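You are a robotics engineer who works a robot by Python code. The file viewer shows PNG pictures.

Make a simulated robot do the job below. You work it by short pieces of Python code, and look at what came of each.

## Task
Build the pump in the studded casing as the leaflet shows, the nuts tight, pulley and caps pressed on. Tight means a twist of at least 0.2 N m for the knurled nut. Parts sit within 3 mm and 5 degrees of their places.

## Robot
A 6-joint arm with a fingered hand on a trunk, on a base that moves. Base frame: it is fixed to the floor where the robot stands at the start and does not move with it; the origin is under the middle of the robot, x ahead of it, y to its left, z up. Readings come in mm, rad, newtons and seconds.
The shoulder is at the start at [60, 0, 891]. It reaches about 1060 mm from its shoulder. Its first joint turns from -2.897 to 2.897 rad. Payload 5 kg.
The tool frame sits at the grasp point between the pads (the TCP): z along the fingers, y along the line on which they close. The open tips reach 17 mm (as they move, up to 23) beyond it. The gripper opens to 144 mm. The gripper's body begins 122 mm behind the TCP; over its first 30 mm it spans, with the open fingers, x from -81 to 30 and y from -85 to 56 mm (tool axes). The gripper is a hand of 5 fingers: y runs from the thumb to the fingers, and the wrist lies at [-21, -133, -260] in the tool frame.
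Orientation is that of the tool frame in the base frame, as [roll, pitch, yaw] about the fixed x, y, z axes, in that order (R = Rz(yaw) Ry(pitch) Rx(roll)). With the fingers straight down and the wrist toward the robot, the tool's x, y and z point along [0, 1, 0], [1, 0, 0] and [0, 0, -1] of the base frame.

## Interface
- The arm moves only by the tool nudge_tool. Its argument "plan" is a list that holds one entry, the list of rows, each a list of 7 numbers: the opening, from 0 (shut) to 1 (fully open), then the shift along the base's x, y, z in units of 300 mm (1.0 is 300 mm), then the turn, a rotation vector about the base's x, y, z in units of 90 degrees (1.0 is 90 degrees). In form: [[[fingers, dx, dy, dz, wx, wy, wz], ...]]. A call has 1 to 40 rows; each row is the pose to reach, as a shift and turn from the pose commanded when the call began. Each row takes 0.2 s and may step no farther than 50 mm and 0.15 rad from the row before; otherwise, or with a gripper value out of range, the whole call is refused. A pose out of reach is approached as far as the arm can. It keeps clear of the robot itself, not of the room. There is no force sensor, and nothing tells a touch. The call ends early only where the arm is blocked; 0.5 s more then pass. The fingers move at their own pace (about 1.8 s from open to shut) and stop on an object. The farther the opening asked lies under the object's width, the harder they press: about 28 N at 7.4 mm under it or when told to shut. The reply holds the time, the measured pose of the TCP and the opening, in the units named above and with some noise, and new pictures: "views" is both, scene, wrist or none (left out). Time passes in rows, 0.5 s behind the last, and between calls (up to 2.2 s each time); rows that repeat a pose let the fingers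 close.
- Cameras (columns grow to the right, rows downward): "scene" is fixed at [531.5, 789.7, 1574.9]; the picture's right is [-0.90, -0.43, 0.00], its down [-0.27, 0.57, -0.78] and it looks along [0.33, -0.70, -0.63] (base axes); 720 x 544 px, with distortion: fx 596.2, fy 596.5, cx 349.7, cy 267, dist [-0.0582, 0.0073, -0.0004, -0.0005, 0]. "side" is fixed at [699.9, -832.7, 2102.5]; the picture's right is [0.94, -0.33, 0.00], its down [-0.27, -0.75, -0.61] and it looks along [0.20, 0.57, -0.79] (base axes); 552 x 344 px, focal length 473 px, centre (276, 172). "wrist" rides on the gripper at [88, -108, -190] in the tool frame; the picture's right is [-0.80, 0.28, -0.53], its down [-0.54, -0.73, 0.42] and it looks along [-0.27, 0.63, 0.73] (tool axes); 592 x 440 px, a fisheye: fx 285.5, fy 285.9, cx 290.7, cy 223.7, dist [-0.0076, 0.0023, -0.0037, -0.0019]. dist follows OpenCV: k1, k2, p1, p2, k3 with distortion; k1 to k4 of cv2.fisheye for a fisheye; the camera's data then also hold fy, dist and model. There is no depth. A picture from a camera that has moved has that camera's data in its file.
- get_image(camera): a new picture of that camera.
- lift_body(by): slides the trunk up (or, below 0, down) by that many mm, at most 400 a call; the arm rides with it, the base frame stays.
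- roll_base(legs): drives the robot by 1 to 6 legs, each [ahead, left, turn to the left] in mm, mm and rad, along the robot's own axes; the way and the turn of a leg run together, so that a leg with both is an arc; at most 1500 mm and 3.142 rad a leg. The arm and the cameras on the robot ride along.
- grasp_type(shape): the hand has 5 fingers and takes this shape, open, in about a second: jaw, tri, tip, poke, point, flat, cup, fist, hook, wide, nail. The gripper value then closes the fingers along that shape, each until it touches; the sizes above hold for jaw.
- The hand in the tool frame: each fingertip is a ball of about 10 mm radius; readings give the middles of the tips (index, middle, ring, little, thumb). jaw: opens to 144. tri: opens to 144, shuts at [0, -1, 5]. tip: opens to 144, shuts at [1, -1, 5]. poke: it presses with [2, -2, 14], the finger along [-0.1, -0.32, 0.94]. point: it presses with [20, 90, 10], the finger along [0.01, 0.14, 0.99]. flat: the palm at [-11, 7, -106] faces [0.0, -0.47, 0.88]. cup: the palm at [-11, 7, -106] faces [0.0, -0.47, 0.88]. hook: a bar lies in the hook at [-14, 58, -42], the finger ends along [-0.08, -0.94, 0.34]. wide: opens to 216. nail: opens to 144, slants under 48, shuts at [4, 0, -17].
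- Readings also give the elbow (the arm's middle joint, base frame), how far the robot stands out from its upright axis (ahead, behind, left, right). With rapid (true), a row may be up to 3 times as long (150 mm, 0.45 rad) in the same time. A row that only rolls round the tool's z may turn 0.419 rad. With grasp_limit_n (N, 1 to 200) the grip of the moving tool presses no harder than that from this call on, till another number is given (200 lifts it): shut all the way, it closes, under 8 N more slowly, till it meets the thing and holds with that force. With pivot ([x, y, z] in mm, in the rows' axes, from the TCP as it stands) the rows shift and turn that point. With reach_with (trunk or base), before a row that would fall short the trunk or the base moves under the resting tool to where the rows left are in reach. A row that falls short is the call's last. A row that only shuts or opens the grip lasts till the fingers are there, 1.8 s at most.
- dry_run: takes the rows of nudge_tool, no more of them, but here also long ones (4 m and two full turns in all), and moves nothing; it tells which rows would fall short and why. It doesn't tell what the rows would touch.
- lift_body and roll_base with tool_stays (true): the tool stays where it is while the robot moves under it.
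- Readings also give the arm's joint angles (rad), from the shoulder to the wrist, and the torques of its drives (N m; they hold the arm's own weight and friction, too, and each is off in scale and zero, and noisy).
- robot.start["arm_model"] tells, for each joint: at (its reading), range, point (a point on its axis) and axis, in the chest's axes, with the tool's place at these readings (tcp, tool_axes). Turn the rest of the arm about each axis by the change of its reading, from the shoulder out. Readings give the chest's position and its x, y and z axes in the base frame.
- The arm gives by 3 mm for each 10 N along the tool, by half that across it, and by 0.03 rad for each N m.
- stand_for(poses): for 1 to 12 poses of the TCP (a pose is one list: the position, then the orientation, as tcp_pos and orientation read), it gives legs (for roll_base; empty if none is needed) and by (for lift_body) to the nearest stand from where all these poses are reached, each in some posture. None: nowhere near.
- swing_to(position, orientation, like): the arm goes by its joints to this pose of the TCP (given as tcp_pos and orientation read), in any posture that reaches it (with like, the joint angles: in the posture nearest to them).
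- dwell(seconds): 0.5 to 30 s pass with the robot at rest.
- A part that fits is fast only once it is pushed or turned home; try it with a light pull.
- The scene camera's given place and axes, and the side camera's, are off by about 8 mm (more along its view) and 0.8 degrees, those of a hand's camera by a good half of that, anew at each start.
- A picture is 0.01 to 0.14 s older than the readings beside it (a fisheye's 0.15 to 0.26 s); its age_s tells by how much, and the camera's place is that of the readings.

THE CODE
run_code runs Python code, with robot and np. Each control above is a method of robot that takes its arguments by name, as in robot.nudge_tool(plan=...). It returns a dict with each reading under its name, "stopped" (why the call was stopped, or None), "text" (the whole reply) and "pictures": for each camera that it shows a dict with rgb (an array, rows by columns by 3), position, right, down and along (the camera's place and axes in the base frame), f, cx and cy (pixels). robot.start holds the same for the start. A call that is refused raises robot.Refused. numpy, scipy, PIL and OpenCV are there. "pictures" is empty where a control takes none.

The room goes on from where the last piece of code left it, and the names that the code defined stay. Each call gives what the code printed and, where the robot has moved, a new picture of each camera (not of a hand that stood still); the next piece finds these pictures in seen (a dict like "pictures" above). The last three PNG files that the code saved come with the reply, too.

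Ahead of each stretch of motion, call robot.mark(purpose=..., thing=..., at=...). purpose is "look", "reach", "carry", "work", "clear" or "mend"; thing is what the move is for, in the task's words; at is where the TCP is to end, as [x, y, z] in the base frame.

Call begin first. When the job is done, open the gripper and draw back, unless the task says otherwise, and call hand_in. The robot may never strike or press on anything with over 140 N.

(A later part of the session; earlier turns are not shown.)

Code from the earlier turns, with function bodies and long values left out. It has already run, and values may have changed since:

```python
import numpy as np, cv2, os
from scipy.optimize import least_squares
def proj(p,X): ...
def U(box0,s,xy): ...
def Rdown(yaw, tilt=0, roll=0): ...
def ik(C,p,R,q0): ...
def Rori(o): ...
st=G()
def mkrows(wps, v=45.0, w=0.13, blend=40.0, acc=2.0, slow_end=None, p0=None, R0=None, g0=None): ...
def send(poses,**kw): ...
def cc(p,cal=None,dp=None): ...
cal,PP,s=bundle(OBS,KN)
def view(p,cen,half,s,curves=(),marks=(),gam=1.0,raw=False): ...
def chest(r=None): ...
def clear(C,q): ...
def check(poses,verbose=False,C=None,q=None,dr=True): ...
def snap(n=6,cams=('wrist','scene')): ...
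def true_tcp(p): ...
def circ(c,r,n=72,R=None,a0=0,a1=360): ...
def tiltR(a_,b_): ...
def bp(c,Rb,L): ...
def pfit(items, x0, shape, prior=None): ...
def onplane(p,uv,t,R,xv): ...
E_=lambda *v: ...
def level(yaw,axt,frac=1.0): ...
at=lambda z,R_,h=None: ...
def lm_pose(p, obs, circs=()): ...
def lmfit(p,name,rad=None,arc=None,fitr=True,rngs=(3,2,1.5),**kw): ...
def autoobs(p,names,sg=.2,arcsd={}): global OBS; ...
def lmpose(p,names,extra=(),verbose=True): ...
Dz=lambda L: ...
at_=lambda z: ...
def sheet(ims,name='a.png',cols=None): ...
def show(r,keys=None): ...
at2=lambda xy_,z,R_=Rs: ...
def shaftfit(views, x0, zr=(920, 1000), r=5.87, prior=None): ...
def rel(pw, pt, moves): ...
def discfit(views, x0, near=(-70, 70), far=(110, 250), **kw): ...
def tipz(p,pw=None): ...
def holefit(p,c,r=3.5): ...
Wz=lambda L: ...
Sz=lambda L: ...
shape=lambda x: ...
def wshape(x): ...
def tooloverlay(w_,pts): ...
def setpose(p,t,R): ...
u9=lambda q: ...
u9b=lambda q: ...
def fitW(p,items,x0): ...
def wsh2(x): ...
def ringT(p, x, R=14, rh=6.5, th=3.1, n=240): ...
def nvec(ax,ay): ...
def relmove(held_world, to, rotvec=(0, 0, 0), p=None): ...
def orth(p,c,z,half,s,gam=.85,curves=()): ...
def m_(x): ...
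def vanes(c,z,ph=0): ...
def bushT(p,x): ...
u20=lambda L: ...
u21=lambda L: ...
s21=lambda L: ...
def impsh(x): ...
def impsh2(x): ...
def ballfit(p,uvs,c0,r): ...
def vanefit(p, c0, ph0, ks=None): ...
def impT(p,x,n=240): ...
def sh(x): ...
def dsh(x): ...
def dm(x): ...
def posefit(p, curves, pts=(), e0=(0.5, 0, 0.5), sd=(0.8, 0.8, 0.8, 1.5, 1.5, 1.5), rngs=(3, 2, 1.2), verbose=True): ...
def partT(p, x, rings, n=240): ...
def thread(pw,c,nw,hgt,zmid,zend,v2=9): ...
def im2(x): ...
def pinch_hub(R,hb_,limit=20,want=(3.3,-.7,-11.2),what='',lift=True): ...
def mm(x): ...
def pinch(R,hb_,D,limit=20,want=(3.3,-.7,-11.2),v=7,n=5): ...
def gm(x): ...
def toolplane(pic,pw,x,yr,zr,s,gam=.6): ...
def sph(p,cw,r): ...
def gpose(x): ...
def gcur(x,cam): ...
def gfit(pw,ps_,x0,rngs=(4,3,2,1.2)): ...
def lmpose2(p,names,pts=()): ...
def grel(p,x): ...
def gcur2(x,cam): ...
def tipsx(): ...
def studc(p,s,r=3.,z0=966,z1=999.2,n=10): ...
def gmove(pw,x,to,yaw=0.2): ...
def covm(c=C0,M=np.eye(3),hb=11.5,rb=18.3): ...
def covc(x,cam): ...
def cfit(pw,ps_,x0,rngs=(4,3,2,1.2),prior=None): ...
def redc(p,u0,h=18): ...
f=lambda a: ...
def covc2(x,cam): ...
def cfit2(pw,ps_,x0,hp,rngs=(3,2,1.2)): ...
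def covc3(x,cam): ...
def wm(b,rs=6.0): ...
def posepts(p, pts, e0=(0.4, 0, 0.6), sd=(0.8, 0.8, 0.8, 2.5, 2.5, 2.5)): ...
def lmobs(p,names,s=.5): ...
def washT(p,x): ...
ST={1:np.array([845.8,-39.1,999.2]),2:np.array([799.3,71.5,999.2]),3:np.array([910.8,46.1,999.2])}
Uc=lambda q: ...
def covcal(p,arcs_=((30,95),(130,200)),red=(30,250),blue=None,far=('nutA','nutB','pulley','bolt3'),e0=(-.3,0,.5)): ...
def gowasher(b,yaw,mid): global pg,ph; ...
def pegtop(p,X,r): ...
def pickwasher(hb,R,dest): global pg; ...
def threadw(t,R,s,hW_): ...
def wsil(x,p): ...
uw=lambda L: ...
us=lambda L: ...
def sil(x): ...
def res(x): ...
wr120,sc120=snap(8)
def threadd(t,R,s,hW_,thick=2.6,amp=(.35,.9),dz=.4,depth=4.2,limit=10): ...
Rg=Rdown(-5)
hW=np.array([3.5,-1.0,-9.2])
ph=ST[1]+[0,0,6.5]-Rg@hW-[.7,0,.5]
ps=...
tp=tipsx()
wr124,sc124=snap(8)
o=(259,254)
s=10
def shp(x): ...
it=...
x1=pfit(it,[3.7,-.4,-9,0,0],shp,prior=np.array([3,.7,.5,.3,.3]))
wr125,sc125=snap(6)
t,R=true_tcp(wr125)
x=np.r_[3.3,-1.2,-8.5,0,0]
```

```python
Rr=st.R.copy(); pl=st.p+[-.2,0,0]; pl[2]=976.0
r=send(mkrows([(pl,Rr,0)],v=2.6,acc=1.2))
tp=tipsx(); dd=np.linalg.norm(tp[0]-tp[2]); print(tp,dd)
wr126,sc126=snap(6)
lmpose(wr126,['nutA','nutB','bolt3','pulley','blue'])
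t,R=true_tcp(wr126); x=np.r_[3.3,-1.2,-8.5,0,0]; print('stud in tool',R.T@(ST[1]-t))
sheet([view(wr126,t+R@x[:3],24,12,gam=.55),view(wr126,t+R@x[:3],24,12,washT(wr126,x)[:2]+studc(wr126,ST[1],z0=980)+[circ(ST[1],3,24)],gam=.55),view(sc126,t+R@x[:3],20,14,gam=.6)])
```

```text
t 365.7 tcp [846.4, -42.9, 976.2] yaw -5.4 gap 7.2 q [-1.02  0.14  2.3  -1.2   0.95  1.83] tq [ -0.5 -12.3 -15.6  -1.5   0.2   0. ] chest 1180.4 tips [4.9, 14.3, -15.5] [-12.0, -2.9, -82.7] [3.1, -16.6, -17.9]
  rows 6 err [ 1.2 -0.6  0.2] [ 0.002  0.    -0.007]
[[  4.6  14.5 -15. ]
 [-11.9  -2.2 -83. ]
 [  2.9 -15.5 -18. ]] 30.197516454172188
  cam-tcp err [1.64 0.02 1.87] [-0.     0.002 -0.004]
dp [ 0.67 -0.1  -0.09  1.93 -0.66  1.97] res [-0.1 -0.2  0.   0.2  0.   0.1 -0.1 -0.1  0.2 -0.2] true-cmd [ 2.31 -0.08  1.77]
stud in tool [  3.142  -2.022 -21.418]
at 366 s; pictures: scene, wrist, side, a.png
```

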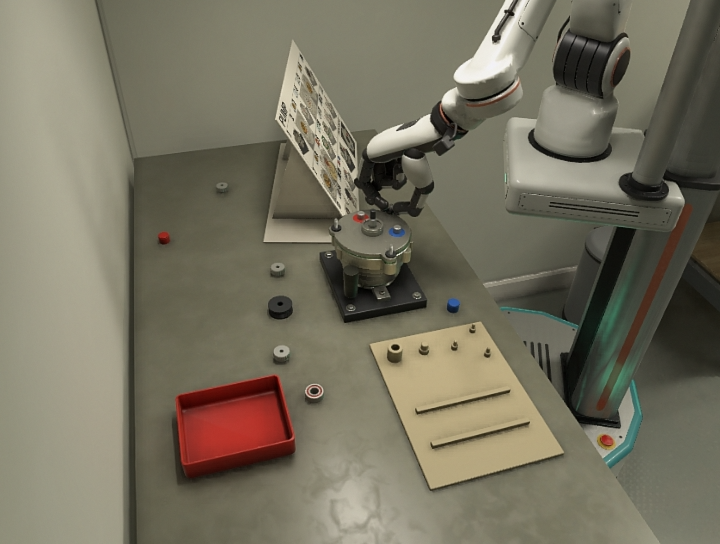

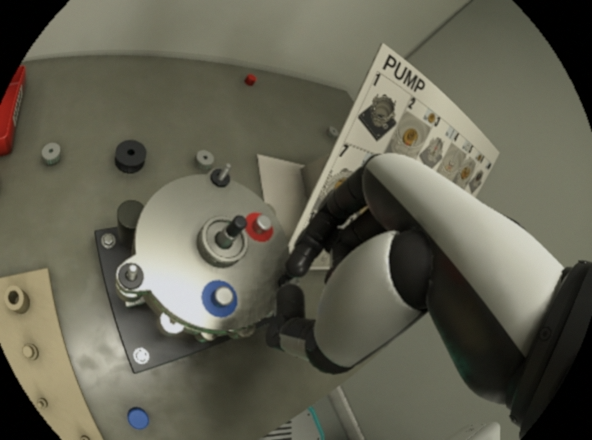

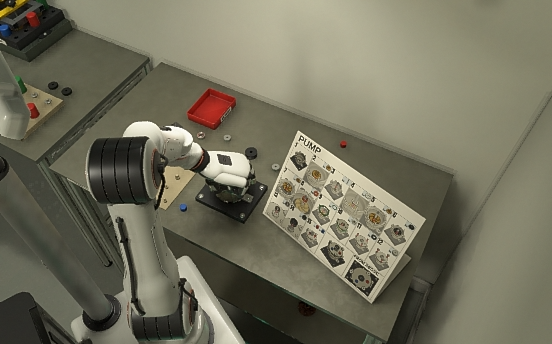

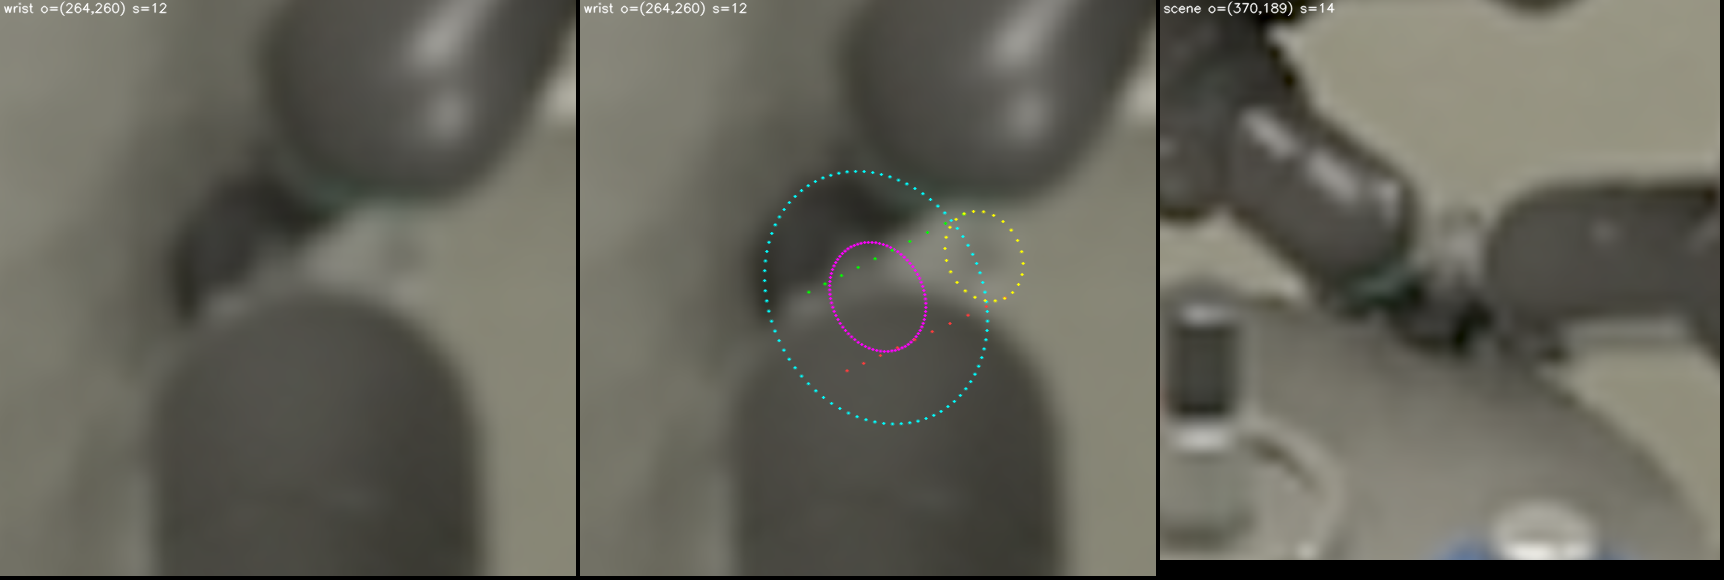

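```python
import re
L=[]
for k,v in list(globals().items()):
    m=re.fullmatch(r'(sc|wr)(\d+)',k)
    if m and isinstance(v,dict) and 'rd' in v and m.group(1)=='sc':
        rd=v['rd']; R_=Rori(rd['orientation']); tp=(np.array(rd['fingertips'])-np.array(rd['tcp_pos']))@R_
        L.append((int(m.group(2)),np.round(rd['tcp_pos']).tolist(),round(float(np.degrees(np.arctan2(R_[1,1],R_[0,1])))),tp[[0,1,3,4]].round(0).tolist()))
for l in sorted(L)[:62]: print(l)
print([k for k in st.last.keys()])
g=robot.get_image(camera='side'); print(g.keys()); print(g['text'][:600])
```

```text
40.0, 961.0], [-988.0, -709.0, 865.0]])
(11, [1198.0, 6.0, 925.0], -55, [[-969.0, -705.0, 936.0], [-1000.0, -687.0, 989.0], [-1036.0, -705.0, 1009.0], [-1001.0, -659.0, 940.0]])
(12, [1196.0, 3.0, 863.0], -55, [[-967.0, -705.0, 873.0], [-996.0, -689.0, 925.0], [-1033.0, -707.0, 946.0], [-996.0, -664.0, 877.0]])
(15, [1199.0, 3.0, 872.0], -55, [[-974.0, -698.0, 883.0], [-1000.0, -691.0, 945.0], [-1035.0, -710.0, 963.0], [-995.0, -672.0, 885.0]])
(16, [1199.0, 3.0, 872.0], -55, [[-979.0, -689.0, 882.0], [-1001.0, -690.0, 942.0], [-1035.0, -707.0, 961.0], [-991.0, -677.0, 884.0]])
(17, [1199.0, 2.0, 874.0], -55, [[-970.0, -708.0, 883.0], [-1000.0, -691.0, 935.0], [-1036.0, -709.0, 956.0], [-999.0, -668.0, 885.0]])
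(19, [1198.0, 8.0, 865.0], -55, [[-972.0, -695.0, 880.0], [-997.0, -687.0, 946.0], [-1034.0, -707.0, 962.0], [-994.0, -665.0, 882.0]])
(20, [1196.0, 6.0, 874.0], -55, [[-970.0, -696.0, 888.0], [-995.0, -687.0, 955.0], [-1031.0, -708.0, 971.0], [-992.0, -665.0, 891.0]])
(21, [852.0, 20.0, 1025.0], 22, [[311.0, -784.0, 1044.0], [299.0, -807.0, 1111.0], [310.0, -847.0, 1127.0], [278.0, -799.0, 1047.0]])
(22, [854.0, 21.0, 955.0], -3, [[-118.0, -728.0, 1060.0], [-144.0, -734.0, 1127.0], [-151.0, -773.0, 1147.0], [-155.0, -725.0, 1058.0]])
(23, [850.0, 22.0, 955.0], -3, [[-162.0, -695.0, 1074.0], [-196.0, -701.0, 1128.0], [-206.0, -736.0, 1152.0], [-209.0, -691.0, 1068.0]])
(24, [742.0, 177.0, 1031.0], 20, [[106.0, -776.0, 998.0], [116.0, -799.0, 998.0], [94.0, -851.0, 1089.0], [57.0, -806.0, 998.0]])
(25, [737.0, 176.0, 985.0], 20, [[92.0, -775.0, 950.0], [100.0, -799.0, 950.0], [98.0, -846.0, 1051.0], [77.0, -795.0, 951.0]])
(26, [737.0, 178.0, 997.0], 20, [[84.0, -776.0, 962.0], [92.0, -800.0, 962.0], [92.0, -846.0, 1065.0], [69.0, -796.0, 963.0]])
(27, [855.0, 30.0, 1035.0], 20, [[264.0, -836.0, 999.0], [271.0, -862.0, 999.0], [272.0, -906.0, 1102.0], [251.0, -855.0, 1001.0]])
(28, [849.0, 18.0, 1012.0], 20, [[222.0, -873.0, 948.0], [230.0, -899.0, 947.0], [226.0, -948.0, 1048.0], [210.0, -892.0, 948.0]])
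(29, [851.0, 21.0, 999.0], 20, [[219.0, -875.0, 935.0], [227.0, -900.0, 934.0], [223.0, -950.0, 1035.0], [207.0, -894.0, 935.0]])
(30, [851.0, 21.0, 1050.0], 20, [[237.0, -869.0, 989.0], [246.0, -894.0, 987.0], [216.0, -952.0, 1076.0], [186.0, -904.0, 985.0]])
(31, [701.0, 147.0, 884.0], -15, [[-300.0, -662.0, 856.0], [-306.0, -686.0, 856.0], [-352.0, -717.0, 948.0], [-352.0, -660.0, 858.0]])
(33, [702.0, 145.0, 896.0], -15, [[-306.0, -667.0, 865.0], [-312.0, -692.0, 863.0], [-347.0, -727.0, 964.0], [-340.0, -671.0, 866.0]])
(34, [702.0, 145.0, 896.0], -15, [[-306.0, -667.0, 865.0], [-312.0, -692.0, 863.0], [-347.0, -727.0, 964.0], [-340.0, -671.0, 866.0]])
(35, [702.0, 145.0, 885.0], -15, [[-296.0, -617.0, 890.0], [-302.0, -642.0, 891.0], [-346.0, -668.0, 986.0], [-347.0, -616.0, 893.0]])
(36, [715.0, 145.0, 896.0], -15, [[-298.0, -628.0, 904.0], [-303.0, -653.0, 904.0], [-348.0, -679.0, 999.0], [-349.0, -627.0, 906.0]])
(37, [715.0, 145.0, 896.0], -15, [[-298.0, -628.0, 904.0], [-303.0, -653.0, 904.0], [-348.0, -679.0, 999.0], [-349.0, -627.0, 906.0]])
(38, [702.0, 149.0, 922.0], -2, [[-149.0, -682.0, 918.0], [-149.0, -708.0, 917.0], [-186.0, -746.0, 1012.0], [-198.0, -694.0, 919.0]])
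(39, [688.0, 147.0, 908.0], 84, [[1095.0, -196.0, 257.0], [1147.0, -229.0, 306.0], [1190.0, -239.0, 298.0], [1091.0, -250.0, 262.0]])
(40, [688.0, 147.0, 908.0], 84, [[1095.0, -196.0, 257.0], [1147.0, -229.0, 306.0], [1190.0, -239.0, 298.0], [1091.0, -250.0, 262.0]])
(41, [695.0, 146.0, 884.0], 82, [[1084.0, -232.0, 200.0], [1137.0, -267.0, 248.0], [1179.0, -278.0, 239.0], [1079.0, -286.0, 206.0]])
(43, [693.0, 149.0, 928.0], 79, [[1039.0, -283.0, 432.0], [1092.0, -310.0, 502.0], [1133.0, -323.0, 496.0], [1033.0, -325.0, 437.0]])
(44, [855.0, 20.0, 1033.0], 1, [[-449.0, -769.0, 996.0], [-507.0, -776.0, 1067.0], [-519.0, -814.0, 1084.0], [-489.0, -770.0, 980.0]])
(45, [855.0, 19.0, 1014.0], 1, [[-386.0, -813.0, 967.0], [-443.0, -823.0, 1042.0], [-454.0, -862.0, 1056.0], [-427.0, -812.0, 952.0]])
(46, [853.0, 20.0, 996.0], 1, [[-380.0, -811.0, 950.0], [-437.0, -821.0, 1025.0], [-448.0, -860.0, 1039.0], [-422.0, -812.0, 936.0]])
(47, [836.0, 51.0, 1045.0], 5, [[-171.0, -831.0, 1030.0], [-220.0, -845.0, 1093.0], [-228.0, -886.0, 1113.0], [-230.0, -836.0, 1018.0]])
(48, [713.0, 367.0, 898.0], 31, [[70.0, -816.0, 866.0], [52.0, -843.0, 938.0], [67.0, -883.0, 958.0], [29.0, -841.0, 866.0]])
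(49, [712.0, 370.0, 887.0], 31, [[67.0, -811.0, 860.0], [48.0, -838.0, 932.0], [63.0, -878.0, 953.0], [26.0, -838.0, 861.0]])
(50, [715.0, 367.0, 869.0], 31, [[72.0, -789.0, 884.0], [55.0, -818.0, 934.0], [70.0, -855.0, 955.0], [30.0, -815.0, 885.0]])
(51, [716.0, 366.0, 863.0], 31, [[65.0, -791.0, 877.0], [54.0, -818.0, 940.0], [70.0, -853.0, 958.0], [33.0, -813.0, 880.0]])
(52, [717.0, 367.0, 893.0], 31, [[57.0, -798.0, 905.0], [54.0, -819.0, 958.0], [69.0, -856.0, 978.0], [43.0, -808.0, 908.0]])
(53, [714.0, 373.0, 887.0], 40, [[194.0, -766.0, 903.0], [174.0, -801.0, 953.0], [196.0, -834.0, 974.0], [145.0, -807.0, 904.0]])
(54, [715.0, 370.0, 863.0], 47, [[286.0, -737.0, 878.0], [273.0, -772.0, 929.0], [299.0, -802.0, 949.0], [247.0, -780.0, 881.0]])
(55, [715.0, 369.0, 862.0], 47, [[277.0, -744.0, 878.0], [273.0, -771.0, 944.0], [300.0, -801.0, 961.0], [253.0, -770.0, 880.0]])
(56, [715.0, 370.0, 868.0], 47, [[275.0, -746.0, 883.0], [273.0, -771.0, 949.0], [299.0, -803.0, 966.0], [252.0, -771.0, 885.0]])
(57, [712.0, 374.0, 865.0], 47, [[277.0, -741.0, 881.0], [267.0, -773.0, 933.0], [292.0, -805.0, 953.0], [242.0, -778.0, 883.0]])
(58, [709.0, 374.0, 868.0], 47, [[268.0, -745.0, 883.0], [266.0, -772.0, 944.0], [291.0, -802.0, 962.0], [245.0, -771.0, 885.0]])
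(59, [709.0, 375.0, 877.0], 47, [[267.0, -744.0, 892.0], [265.0, -771.0, 960.0], [291.0, -801.0, 976.0], [244.0, -770.0, 893.0]])
(60, [853.0, 19.0, 1035.0], -5, [[-73.0, -846.0, 1049.0], [-96.0, -862.0, 1118.0], [-102.0, -901.0, 1134.0], [-108.0, -844.0, 1052.0]])
(61, [853.0, 19.0, 1016.0], -5, [[-133.0, -822.0, 1044.0], [-159.0, -836.0, 1112.0], [-166.0, -875.0, 1128.0], [-167.0, -820.0, 1044.0]])
(62, [853.0, 20.0, 962.0], -5, [[-130.0, -823.0, 989.0], [-156.0, -837.0, 1057.0], [-164.0, -876.0, 1073.0], [-165.0, -821.0, 990.0]])
(63, [866.0, 43.0, 1041.0], -5, [[-100.0, -852.0, 1062.0], [-132.0, -864.0, 1113.0], [-141.0, -902.0, 1134.0], [-149.0, -848.0, 1064.0]])
(64, [1366.0, -179.0, 879.0], -36, [[-641.0, -1221.0, 894.0], [-675.0, -1216.0, 945.0], [-702.0, -1243.0, 966.0], [-681.0, -1192.0, 896.0]])
(66, [1366.0, -177.0, 875.0], -36, [[-647.0, -1213.0, 892.0], [-674.0, -1214.0, 959.0], [-702.0, -1244.0, 976.0], [-677.0, -1193.0, 893.0]])
(67, [854.0, 18.0, 1032.0], -5, [[-77.0, -847.0, 1047.0], [-100.0, -862.0, 1113.0], [-108.0, -902.0, 1131.0], [-113.0, -845.0, 1049.0]])
(68, [853.0, 16.0, 1002.0], -5, [[-68.0, -837.0, 1025.0], [-90.0, -851.0, 1092.0], [-97.0, -891.0, 1109.0], [-103.0, -834.0, 1027.0]])
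(69, [867.0, 43.0, 1041.0], -3, [[-64.0, -862.0, 1054.0], [-95.0, -877.0, 1106.0], [-103.0, -917.0, 1126.0], [-114.0, -861.0, 1057.0]])
(70, [1050.0, 272.0, 882.0], 25, [[219.0, -1053.0, 897.0], [199.0, -1080.0, 949.0], [211.0, -1119.0, 968.0], [175.0, -1075.0, 899.0]])
(72, [1049.0, 271.0, 877.0], 25, [[213.0, -1053.0, 893.0], [202.0, -1078.0, 959.0], [215.0, -1116.0, 976.0], [183.0, -1071.0, 894.0]])
(73, [854.0, 18.0, 1036.0], -5, [[-76.0, -843.0, 1053.0], [-98.0, -858.0, 1122.0], [-106.0, -898.0, 1137.0], [-110.0, -842.0, 1055.0]])
(74, [855.0, 20.0, 1006.0], -5, [[-104.0, -859.0, 1009.0], [-128.0, -875.0, 1077.0], [-136.0, -915.0, 1092.0], [-138.0, -856.0, 1011.0]])
['stopped', 'text', 'time', 'tcp_pos', 'orientation', 'finger_gap', 'shape', 'fingertips', 'joint angles', 'joint torques', 'elbow', "joints allow a turn about the tool's z of", 'trunk travel left (down, up)', 'robot x, y, heading', 'stands out', 'chest position', 'chest axes', 'pictures']
dict_keys(['stopped', 'text', 'taken', 'pictures'])
taken
at 366 s; pictures: none, as the robot has not moved
```

```python
for n in [8,9,10,11,24,27,30,31,35,38,44,47,48,60,70,73]:
    p=globals().get(f'sc{n}')
    if p and 'rd' in p: print(n,p['rd']['shape'],round(p['rd']['finger_gap']),np.round(p['rd']['fingertips']).tolist())
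r=robot.dry_run(plan=[[[0,0,0,0,0,0,0]]]); print(r['text'])
```

```text
8 tri 27 [[12.0, 24.0, 6.0], [-12.0, 23.0, 6.0], [-36.0, -10.0, -80.0], [-51.0, -12.0, -88.0], [0.0, -25.0, 5.0]]
10 tri 13 [[13.0, 13.0, 3.0], [-13.0, 14.0, 5.0], [-35.0, -8.0, -87.0], [-52.0, -10.0, -95.0], [1.0, -7.0, 2.0]]
11 nail 35 [[3.0, 27.0, -15.0], [-12.0, -5.0, -67.0], [-35.0, -9.0, -78.0], [-52.0, -11.0, -87.0], [3.0, -29.0, -18.0]]
24 tri 37 [[12.0, 24.0, 5.0], [-13.0, 25.0, 5.0], [-37.0, -10.0, -79.0], [-51.0, -12.0, -88.0], [0.0, -32.0, 4.0]]
27 tri 0 [[14.0, 7.0, 6.0], [-13.0, 6.0, 5.0], [-35.0, -6.0, -93.0], [-52.0, -7.0, -100.0], [0.0, -11.0, 4.0]]
30 tri 37 [[14.0, 29.0, 6.0], [-12.0, 29.0, 6.0], [-35.0, -10.0, -78.0], [-51.0, -12.0, -89.0], [-1.0, -31.0, 5.0]]
31 tri 30 [[12.0, 24.0, 6.0], [-13.0, 25.0, 6.0], [-34.0, -10.0, -79.0], [-51.0, -13.0, -88.0], [0.0, -27.0, 4.0]]
35 tri 26 [[13.0, 24.0, 7.0], [-13.0, 25.0, 6.0], [-36.0, -10.0, -80.0], [-52.0, -11.0, -88.0], [-0.0, -25.0, 4.0]]
38 tri 26 [[13.0, 24.0, 6.0], [-13.0, 25.0, 6.0], [-36.0, -10.0, -80.0], [-52.0, -11.0, -88.0], [-0.0, -25.0, 5.0]]
44 tip 22 [[1.0, 20.0, 6.0], [-12.0, -3.0, -83.0], [-35.0, -8.0, -93.0], [-52.0, -8.0, -100.0], [0.0, -23.0, 3.0]]
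47 tip 41 [[0.0, 30.0, 5.0], [-11.0, -5.0, -66.0], [-35.0, -10.0, -79.0], [-52.0, -12.0, -88.0], [0.0, -30.0, 4.0]]
48 tip 28 [[1.0, 24.0, 6.0], [-11.0, -5.0, -66.0], [-35.0, -10.0, -79.0], [-52.0, -12.0, -88.0], [0.0, -25.0, 5.0]]
60 nail 11 [[5.0, 17.0, -15.0], [-12.0, -4.0, -84.0], [-36.0, -6.0, -93.0], [-52.0, -7.0, -99.0], [4.0, -18.0, -17.0]]
70 nail 28 [[4.0, 24.0, -16.0], [-12.0, -6.0, -68.0], [-36.0, -10.0, -78.0], [-52.0, -11.0, -87.0], [3.0, -25.0, -18.0]]
73 nail 13 [[5.0, 17.0, -16.0], [-12.0, -4.0, -84.0], [-36.0, -6.0, -93.0], [-53.0, -8.0, -100.0], [3.0, -17.0, -18.0]]
every row is in reach
fingertips at the last pose, as now bent (base frame): [[860.0, -39.0, 991.0], [842.0, -54.0, 1059.0], [836.0, -78.0, 1069.0], [834.0, -94.0, 1076.0], [830.0, -38.0, 994.0]]
at 366 s; pictures: scene, wrist, side
```

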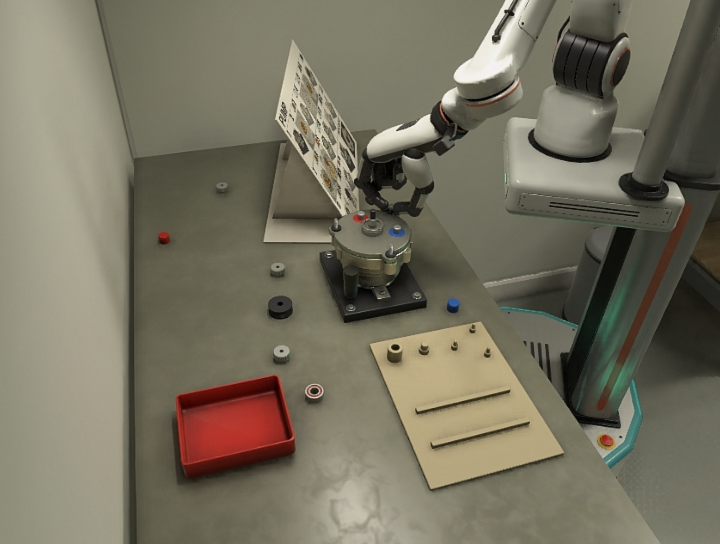

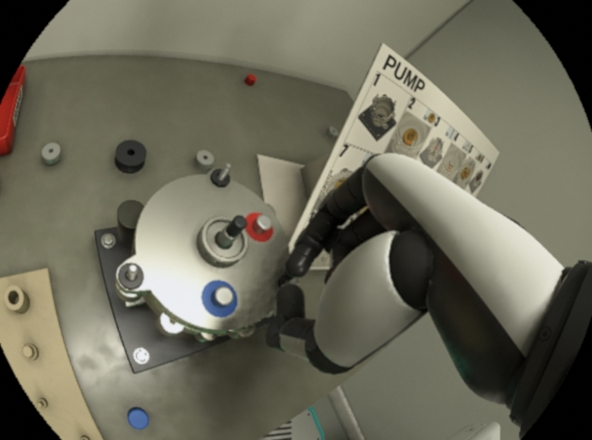

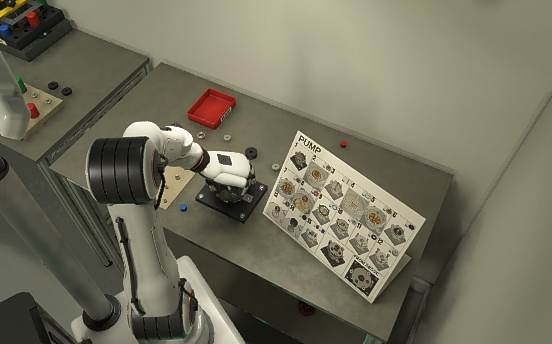

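```python
ims=[]
for n,x in [(30,6),(38,6),(48,1),(47,1),(70,4),(126,4)]:
    ims.append(toolplane(globals()[f'sc{n}'],globals()[f'wr{n}'],x,(-110,100),(-110,30),3,gam=.55))
sheet(ims,cols=3)
```

```text
scaled 0.9989484752891693
at 366 s; pictures: a.png
```

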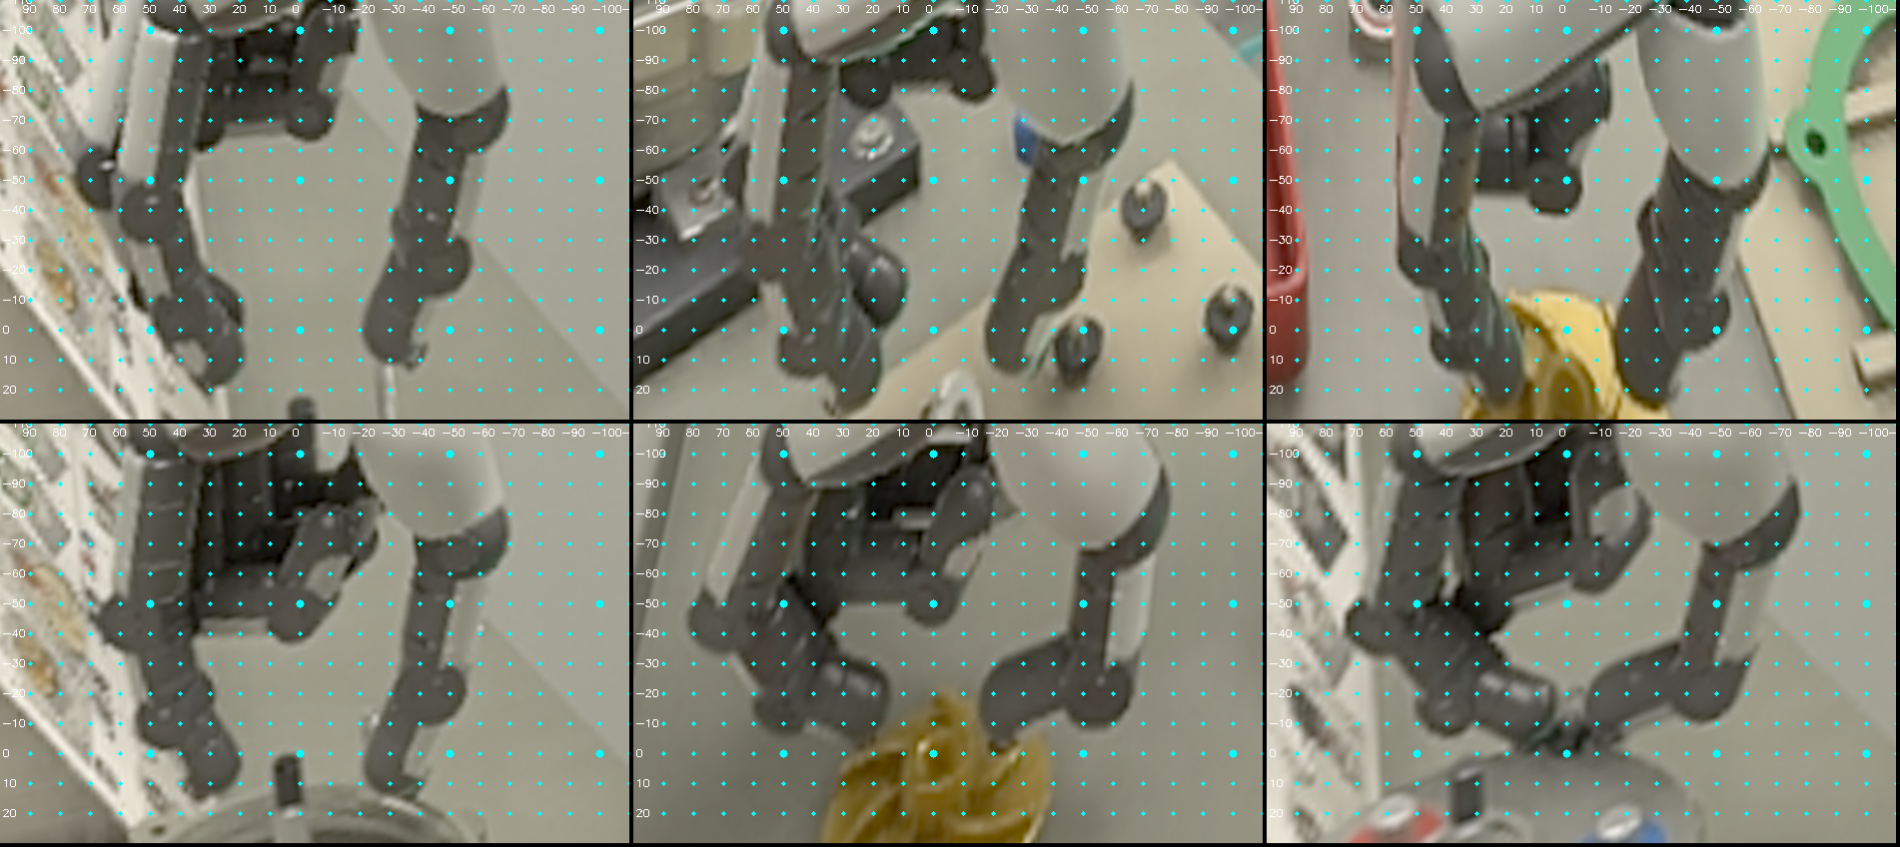

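```python
cand=[k for k in globals() if k in('onz','ray','back','unproj','hit','ground','atz','pix2w')]; print(cand)
def onplane(p,uv,z):
    q=cc(p); s=least_squares(lambda x:proj(q,[x[0],x[1],z])[0]-uv,[1000,0]); return np.r_[s.x,z].round(1)
for uv in [(264,241),(273,218),(279,143)]: print(uv,onplane(sc126,uv,866))
for uv in [(251,192),(294,186)]: print(uv,onplane(wr120,uv,866))
C=chest(); q0=np.array(st.last['joint angles'])
for k in (1,2,3):
    out=[]
    for sg in (1,-1):
        q=q0.copy()
        for yaw in np.arange(-5,-5+sg*200,sg*5):
            R_=Rdown(yaw); q2,e=ik(C,np.r_[ST[k][:2],990]-R_@[2,0,0],R_,q); dq=np.abs(q2-q).max(); q=q2
            if e>1e-3 or (dq>.35 and abs(yaw+5)>1): out.append((yaw,round(e,3),round(dq,2),q.round(2),clear(C,q))); break
    print(k,out)
print([ (j['range']) for j in robot.start['arm_model']['joints']] if 'joints' in robot.start['arm_model'] else robot.start['arm_model'])
sheet([view(sc126,[1030,0,900],(75,60),6,gam=.8),view(wr120,(300,190),(75,60),6,gam=.8)])
```

```text
['ray', 'onz']
(264, 241) [1090.3    7.9  866. ]
(273, 218) [1116.5  -68.9  866. ]
(279, 143) [1278.6 -361.5  866. ]
(251, 192) [1093.     6.4  866. ]
(294, 186) [1128.9  -75.9  866. ]
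1 [(np.int64(50), np.float64(0.0), np.float64(0.37), array([-0.72, -0.06,  0.  ,  2.49, -0.8 ,  0.11,  0.83]), (228, 67, 377)), (np.int64(-165), np.float64(0.039), np.float64(0.04), array([-0.59,  0.56,  0.  ,  1.64, -0.22,  1.84,  3.  ]), (88, 73, 266))]
2 [(np.int64(65), np.float64(0.0), np.float64(0.66), array([-0.88,  0.14,  0.  ,  2.26, -0.11,  0.11,  0.06]), (231, 144, 335)), (np.int64(-155), np.float64(0.029), np.float64(0.04), array([-0.8 ,  0.76,  0.  ,  1.31, -0.29,  2.  ,  3.  ]), (188, 105, 223))]
3 [(np.int64(50), np.float64(0.0), np.float64(0.41), array([-0.7 ,  0.21,  0.  ,  2.17, -0.46,  0.16,  0.46]), (153, 42, 272)), (np.int64(-170), np.float64(0.052), np.float64(0.03), array([-0.59,  0.86,  0.  ,  1.14, -0.32,  2.1 ,  3.  ]), (86, 21, 159))]
{'at': [0.17837, -0.22393, 0.0, 1.55456, -0.27908, 1.38963, -0.58277], 'range': [[-2.86234, 2.86234], [-1.46608, 2.05949], [0.0, 0.0], [0.03491, 2.56563], [-2.86234, 2.86234], [-2.86234, 2.86234], [-3.00197, 3.00197]], 'point': [[59.7, -0.2, -171.4], [59.6, -0.3, 0.3], [36.4, 3.9, 103.7], [19.7, 6.8, 353.8], [136.0, -14.2, 423.1], [402.7, -62.3, 489.6], [444.8, -62.3, 433.7]], 'axis': [[0.0004, 0.0003, -1.0], [0.1775, 0.9841, 0.0004], [0.0, 0.0, 0.0], [0.1775, 0.9841, 0.0004], [0.9558, -0.1725, 0.2382], [0.6817, 0.723, -0.1122], [0.6021, 0.0002, -0.7984]], 'slides': [False, False, False, False, False, False, False], 'tcp': [536.1, -41.0, 229.4], 'tool_axes': [[0.0001, 1.0, 0.0003], [1.0, -0.0001, 0.0004], [0.0004, 0.0003, -1.0]]}
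at 366 s; pictures: a.png
```

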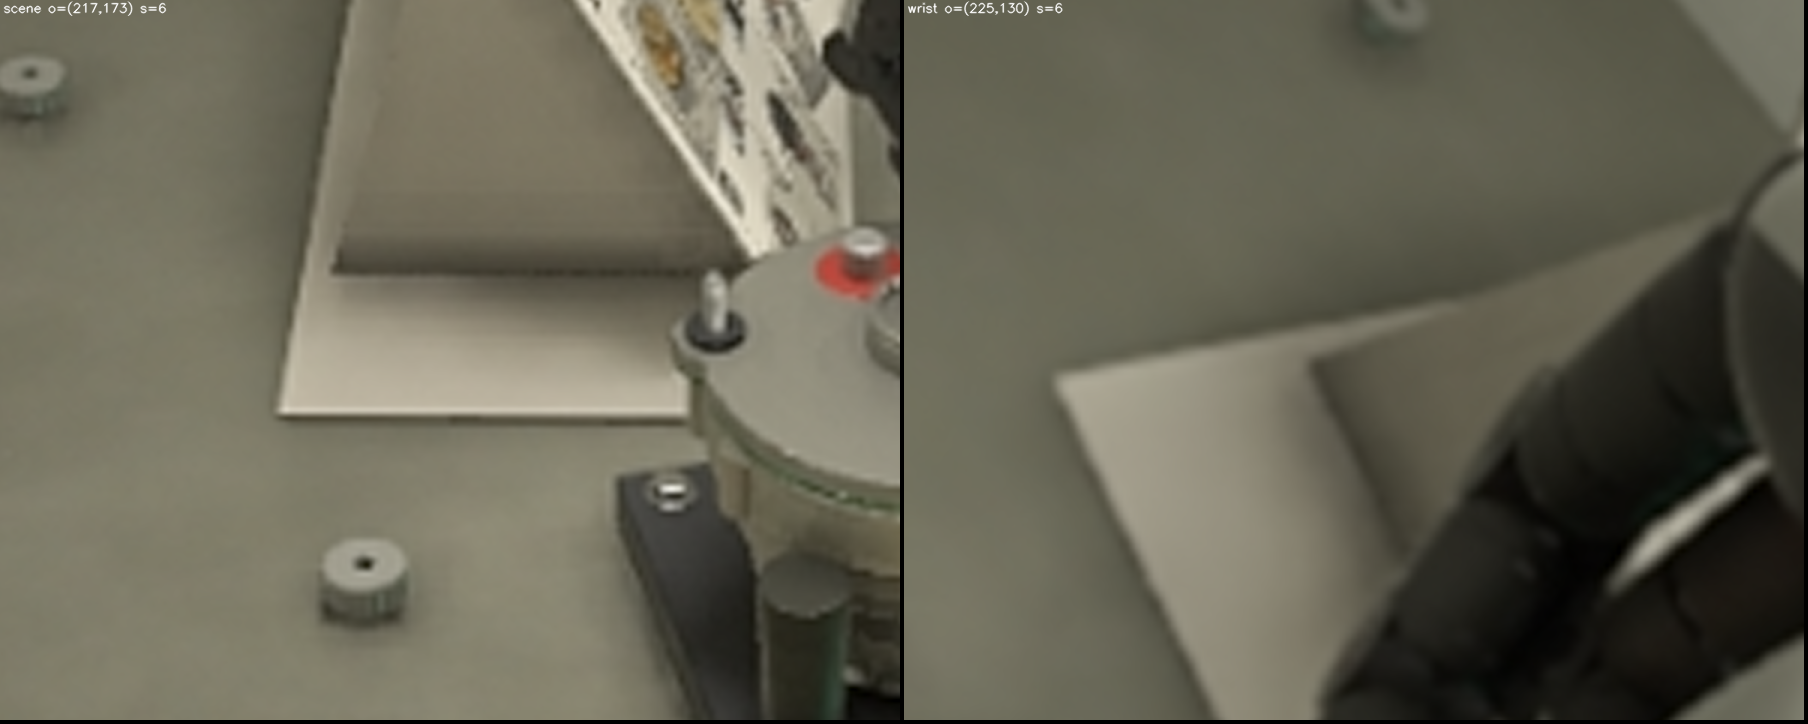

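```python
best=[]
for k,v in list(globals().items()):
    m=re.fullmatch(r'wr(\d+)',k)
    if m and isinstance(v,dict) and 'position' in v:
        for n in ('nutA','nutB','nutC'):
            d=PP[n]-v['position']; uv=proj(cc(v),PP[n])[0]
            if d@v['along']>0 and 20<uv[0]<280 and 20<uv[1]<420: best.append((round(np.linalg.norm(d)),k,n,round(np.degrees(np.arcsin(-d[2]/np.linalg.norm(d))))))
best.sort(); print(best[:24]); print(sorted(best,key=lambda b:b[3])[:12])
sel=[best[0],best[3],best[8]]+[b for b in sorted(best,key=lambda b:b[3]+b[0]/12)][:3]
sheet([view(globals()[k],PP[n]-[0,0,6],26*200/d,600/(52*200/d),gam=.9) for d,k,n,e in sel],cols=3); print(sel)
```

```text
[(201, 'wr65', 'nutC', 63), (208, 'wr66', 'nutC', 64), (214, 'wr64', 'nutC', 65), (218, 'wr116', 'nutA', 54), (219, 'wr118', 'nutA', 51), (224, 'wr115', 'nutA', 55), (230, 'wr119', 'nutA', 53), (231, 'wr117', 'nutA', 50), (308, 'wr109', 'nutA', 76), (316, 'wr113', 'nutA', 71), (317, 'wr106', 'nutA', 35), (319, 'wr108', 'nutA', 77), (320, 'wr121', 'nutA', 72), (321, 'wr103', 'nutB', 66), (323, 'wr107', 'nutA', 37), (327, 'wr105', 'nutA', 38), (327, 'wr120', 'nutA', 72), (328, 'wr112', 'nutA', 72), (331, 'wr114', 'nutA', 72), (335, 'wr102', 'nutB', 68), (341, 'wr101', 'nutB', 69), (341, 'wr36', 'nutA', 39), (341, 'wr37', 'nutA', 39), (344, 'wr35', 'nutA', 35)]
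[(453, 'wr106', 'nutB', 24), (457, 'wr107', 'nutB', 25), (460, 'wr105', 'nutB', 26), (417, 'wr111', 'nutA', 28), (408, 'wr123', 'nutA', 29), (409, 'wr122', 'nutA', 29), (418, 'wr110', 'nutA', 29), (608, 'wr109', 'nutC', 29), (372, 'wr77', 'nutB', 30), (455, 'wr92', 'nutA', 30), (463, 'wr81', 'nutA', 30), (465, 'wr85', 'nutA', 30)]
[(201, 'wr65', 'nutC', 63), (218, 'wr116', 'nutA', 54), (308, 'wr109', 'nutA', 76), (372, 'wr77', 'nutB', 30), (317, 'wr106', 'nutA', 35), (453, 'wr106', 'nutB', 24)]
at 366 s; pictures: a.png
```

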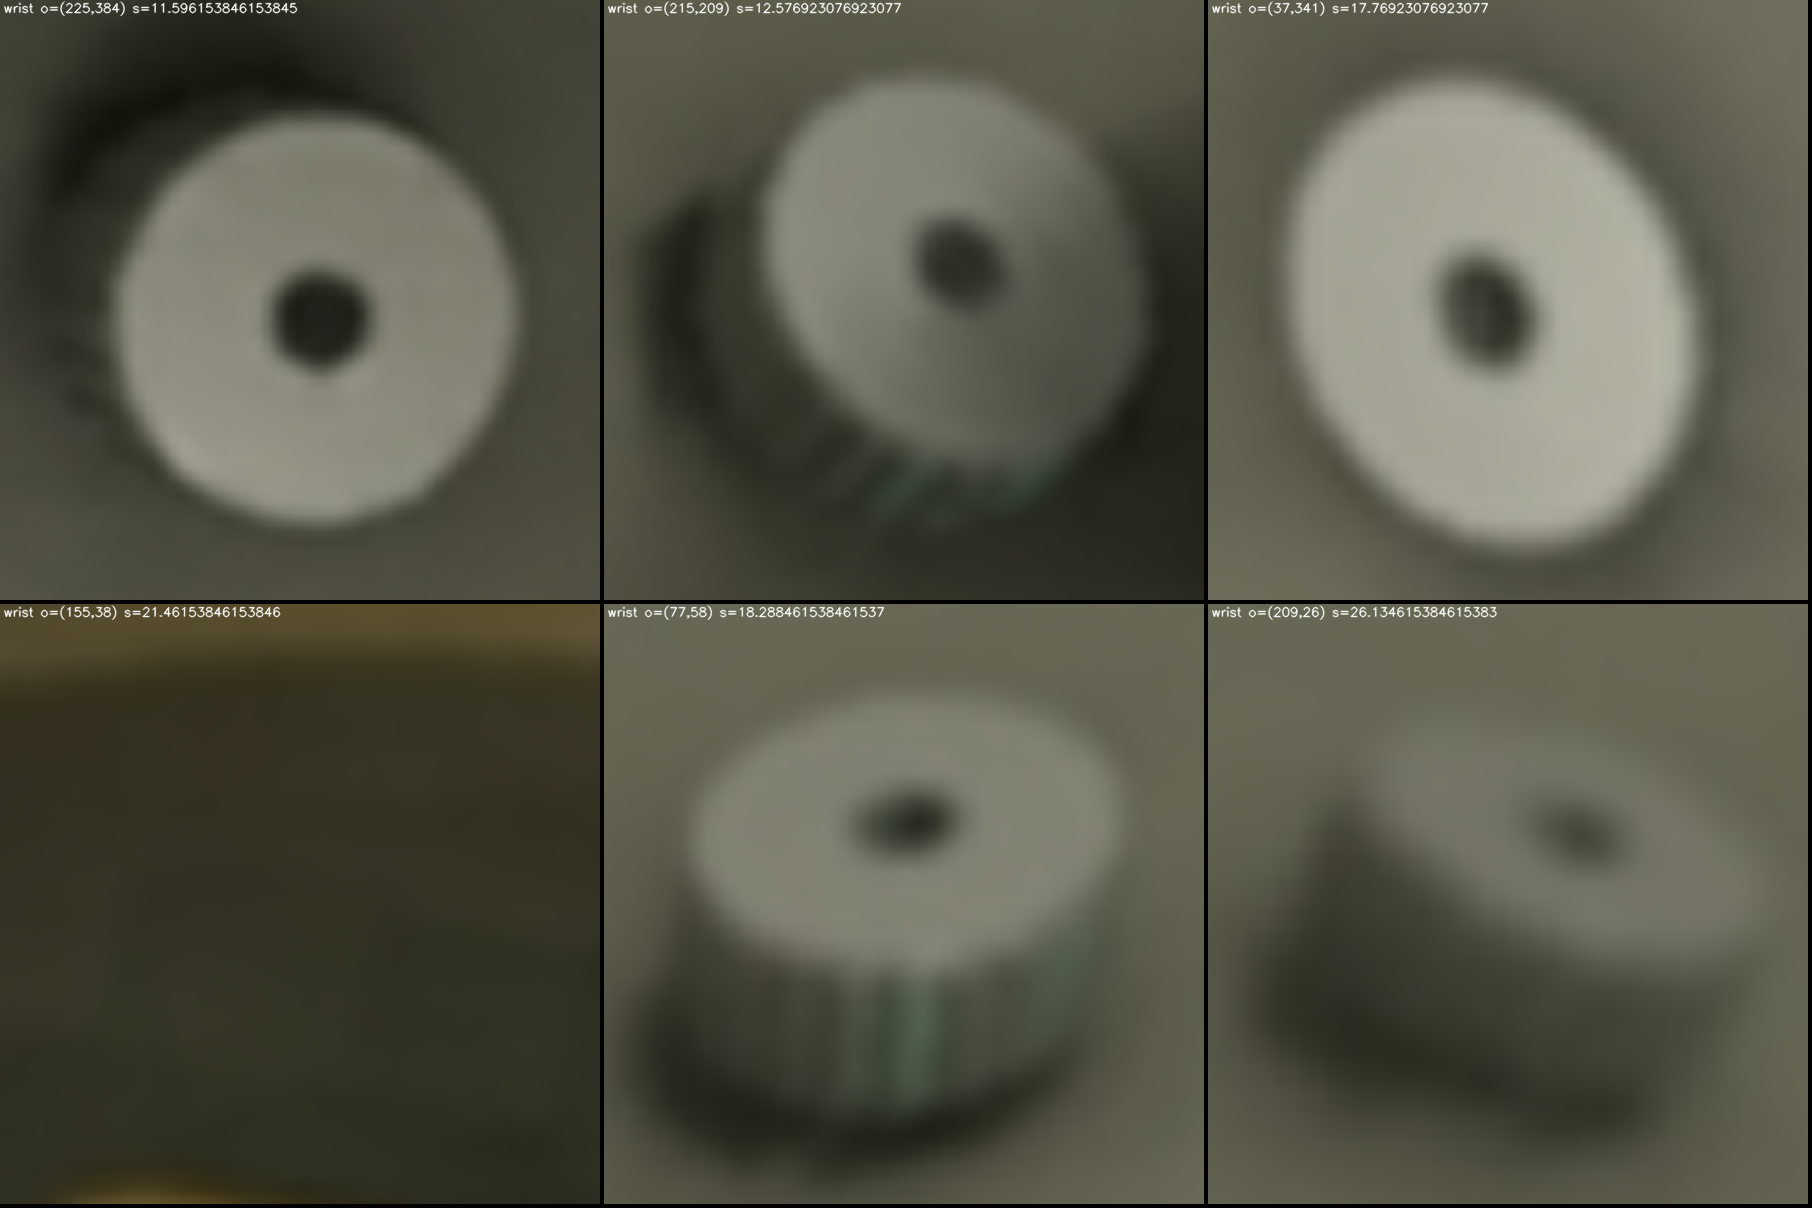

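```python
WANT=np.array([3.3,-.7,-11.2])
nB=np.array([1018.75,74.3,875.5])
for yaw in (-8,-20,-30):
    Rg=Rdown(yaw); pg=nB-Rg@WANT-[.8,0,.6]
    ps=mkrows([(st.p+[0,0,62],None,26),(np.array([895,45,1045.]),Rdown(-5+(yaw+5)*.4),30),(pg+[-12,10,130],Rg,33),(pg+[0,0,30],Rg,33),(pg,Rg,33)],v=40,blend=[18,40,40,15],slow_end=(14,9),acc=2.5,g0=22)
    print(yaw); check(ps)
print(np.array([p for p,_,_ in ps]).round(0).tolist())
```

```text
-8
n 16 min clear [ 90  21 200] max dq 0.12 min|q6| 0.83 q end [-0.78  0.75  0.    1.69 -1.24  0.83  1.78]
every row is in reach
-20
n 16 min clear [105  19 203] max dq 0.13 min|q6| 0.96 q end [-0.81  0.8   0.    1.59 -1.17  1.01  1.79]
every row is in reach
-30
n 16 min clear [116  19 180] max dq 0.15 min|q6| 0.96 q end [-0.81  0.85  0.    1.5  -1.12  1.16  1.81]
every row is in reach
[[845.0, -42.0, 984.0], [845.0, -42.0, 1006.0], [850.0, -34.0, 1038.0], [869.0, -1.0, 1041.0], [889.0, 30.0, 1042.0], [918.0, 52.0, 1034.0], [951.0, 63.0, 1019.0], [983.0, 74.0, 1003.0], [1005.0, 78.0, 973.0], [1012.0, 75.0, 937.0], [1015.0, 72.0, 908.0], [1017.0, 71.0, 890.0], [1017.0, 71.0, 879.0], [1017.0, 71.0, 870.0], [1017.0, 71.0, 865.0], [1017.0, 71.0, 864.0]]
at 366 s; pictures: scene, wrist, side
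```

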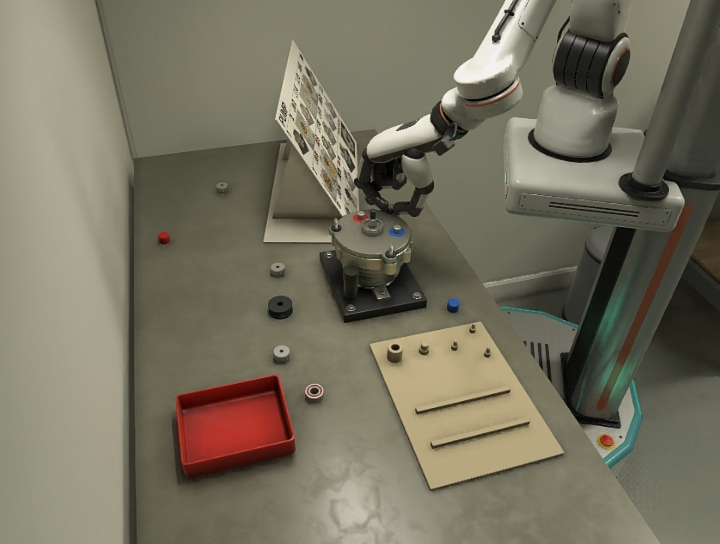

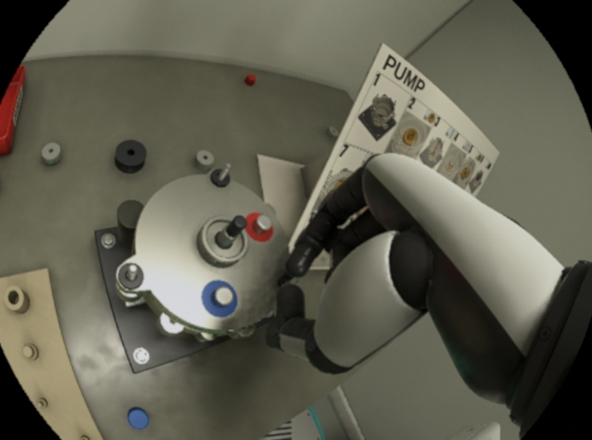

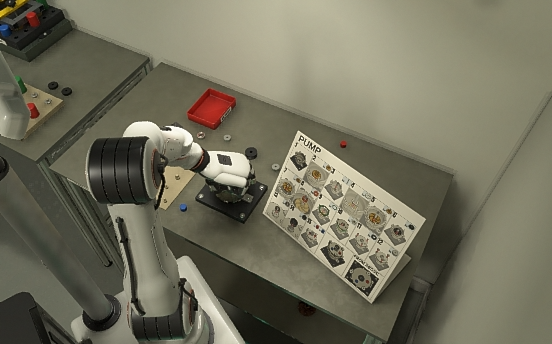

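```python
Rr=st.R.copy(); pl=st.p.copy()
Rg=Rdown(-20); pg=nB-Rg@WANT-[.8,0,.6]
ps=mkrows([(pl+[0,0,62],None,26),(np.array([888,62,1045.]),Rdown(-11),30),(pg+[-22,38,128],Rg,33),(pg+[-1,2,32],Rg,33),(pg,Rg,33)],v=40,blend=[18,40,40,15],slow_end=(14,9),acc=2.5,g0=22)
check(ps,verbose=True,dr=False)
robot.mark(purpose="clear",thing="black washer",at=list(pl+[0,0,60]))
r=send([(pl,Rr,22)]*2)
robot.mark(purpose="reach",thing="knurled nut",at=list(pg))
r=send(ps+[ps[-1]],grasp_limit_n=20)
wr127,sc127=snap(8); print(tipsx())
def nutm(c,M=None): 
    n_=np.array([0,0,1.]) if M is None else M[:,2]
    return [circ(c,12.75,72,M),circ(c,3.2,24,M),circ(c-10.4*n_,12.75,72,M)]
lmpose(wr127,['nutA','pulley','bear'])
sheet([view(wr127,nB,36,8,gam=.7),view(wr127,nB,36,8,nutm(nB),gam=.7),view(sc127,[850,20,985],45,6.4,gam=.7)])
```

```text
[845. -42. 984.] [-1.02  0.13  2.29 -1.19  0.96  1.81] 0.0 (255, 60, 404)
    [ 845.  -42. 1007.] [-1.02  0.08  2.28 -1.16  1.01  1.73] 0.0 (266, 70, 404)
    [ 850.  -31. 1038.] [-1.02  0.05  2.22 -1.12  1.09  1.62] 0.0 (276, 80, 393)
    [ 865.    5. 1041.] [-1.01  0.16  2.08 -1.11  1.13  1.6 ] 0.0 (264, 78, 359)
    [ 881.   40. 1043.] [-1.01  0.26  1.94 -1.11  1.18  1.57] 0.0 (255, 85, 325)
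    [ 906.   68. 1035.] [-0.98  0.37  1.81 -1.1   1.22  1.55] 0.0 (236, 78, 289)
    [ 938.   84. 1020.] [-0.93  0.47  1.7  -1.1   1.23  1.55] 0.0 (210, 61, 256)
    [ 971.   98. 1003.] [-0.89  0.57  1.59 -1.1   1.24  1.54] 0.0 (186, 49, 224)
    [996. 101. 975.] [-0.86  0.65  1.53 -1.1   1.22  1.56] 0.0 (161, 43, 200)
    [1007.   90.  940.] [-0.84  0.69  1.56 -1.12  1.15  1.63] 0.0 (138, 37, 199)
    [1013.   78.  910.] [-0.82  0.73  1.59 -1.13  1.08  1.7 ] 0.0 (120, 34, 201)
    [1016.   73.  891.] [-0.81  0.75  1.6  -1.15  1.05  1.74] 0.0 (111, 35, 202)
    [1017.   72.  879.] [-0.81  0.77  1.6  -1.16  1.03  1.76] 0.0 (108, 37, 203)
    [1017.   71.  871.] [-0.81  0.79  1.59 -1.16  1.02  1.78] 0.0 (106, 39, 203)
    [1017.   71.  865.] [-0.81  0.8   1.59 -1.16  1.01  1.79] 0.0 (105, 40, 203)
    [1017.   71.  864.] [-0.81  0.8   1.59 -1.17  1.01  1.79] 0.0 (105, 41, 203)
n 16 min clear [105  34 199] max dq 0.14 min|q6| 0.96 q end [-0.81  0.8   0.    1.59 -1.17  1.01  1.79]
t 367.4 tcp [846.4, -42.9, 976.3] yaw -5.4 gap 22.7 q [-1.02  0.14  2.3  -1.2   0.95  1.83] tq [ -0.5 -11.9 -16.4  -1.4   0.3  -0. ] chest 1180.4 tips [3.5, 22.8, -16.5] [-13.0, -5.1, -67.7] [2.9, -22.3, -18.3]
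  rows 2 err [ 1.2 -0.6  0.3] [ 0.002  0.    -0.007]
t 371.9 tcp [1019.3, 71.8, 864.3] yaw -20.2 gap 32.5 q [-0.8   0.79  1.6  -1.17  1.01  1.8 ] tq [ -0.4 -22.2 -15.3  -1.5   0.2  -0. ] chest 1180.3 tips [3.0, 26.9, -16.2] [-13.2, -4.9, -66.8] [3.2, -27.9, -19.1]
  rows 17 err [1.8 0.8 0.6] [ 0.002 -0.003 -0.004]
  cam-tcp err [1.33 1.99 1.05] [ 0.002 -0.    -0.001]
[[  2.5  27.3 -16.3]
 [-13.2  -4.2 -67.3]
 [  2.9 -27.1 -18.3]]
dp [-0.23 -1.71 -1.02 -0.86 -0.64 -3.12] res [ 1.   0.1 -0.   0.  -1.  -0.1] true-cmd [1.1  0.28 0.03]
at 372 s; pictures: scene, wrist, side, a.png
```

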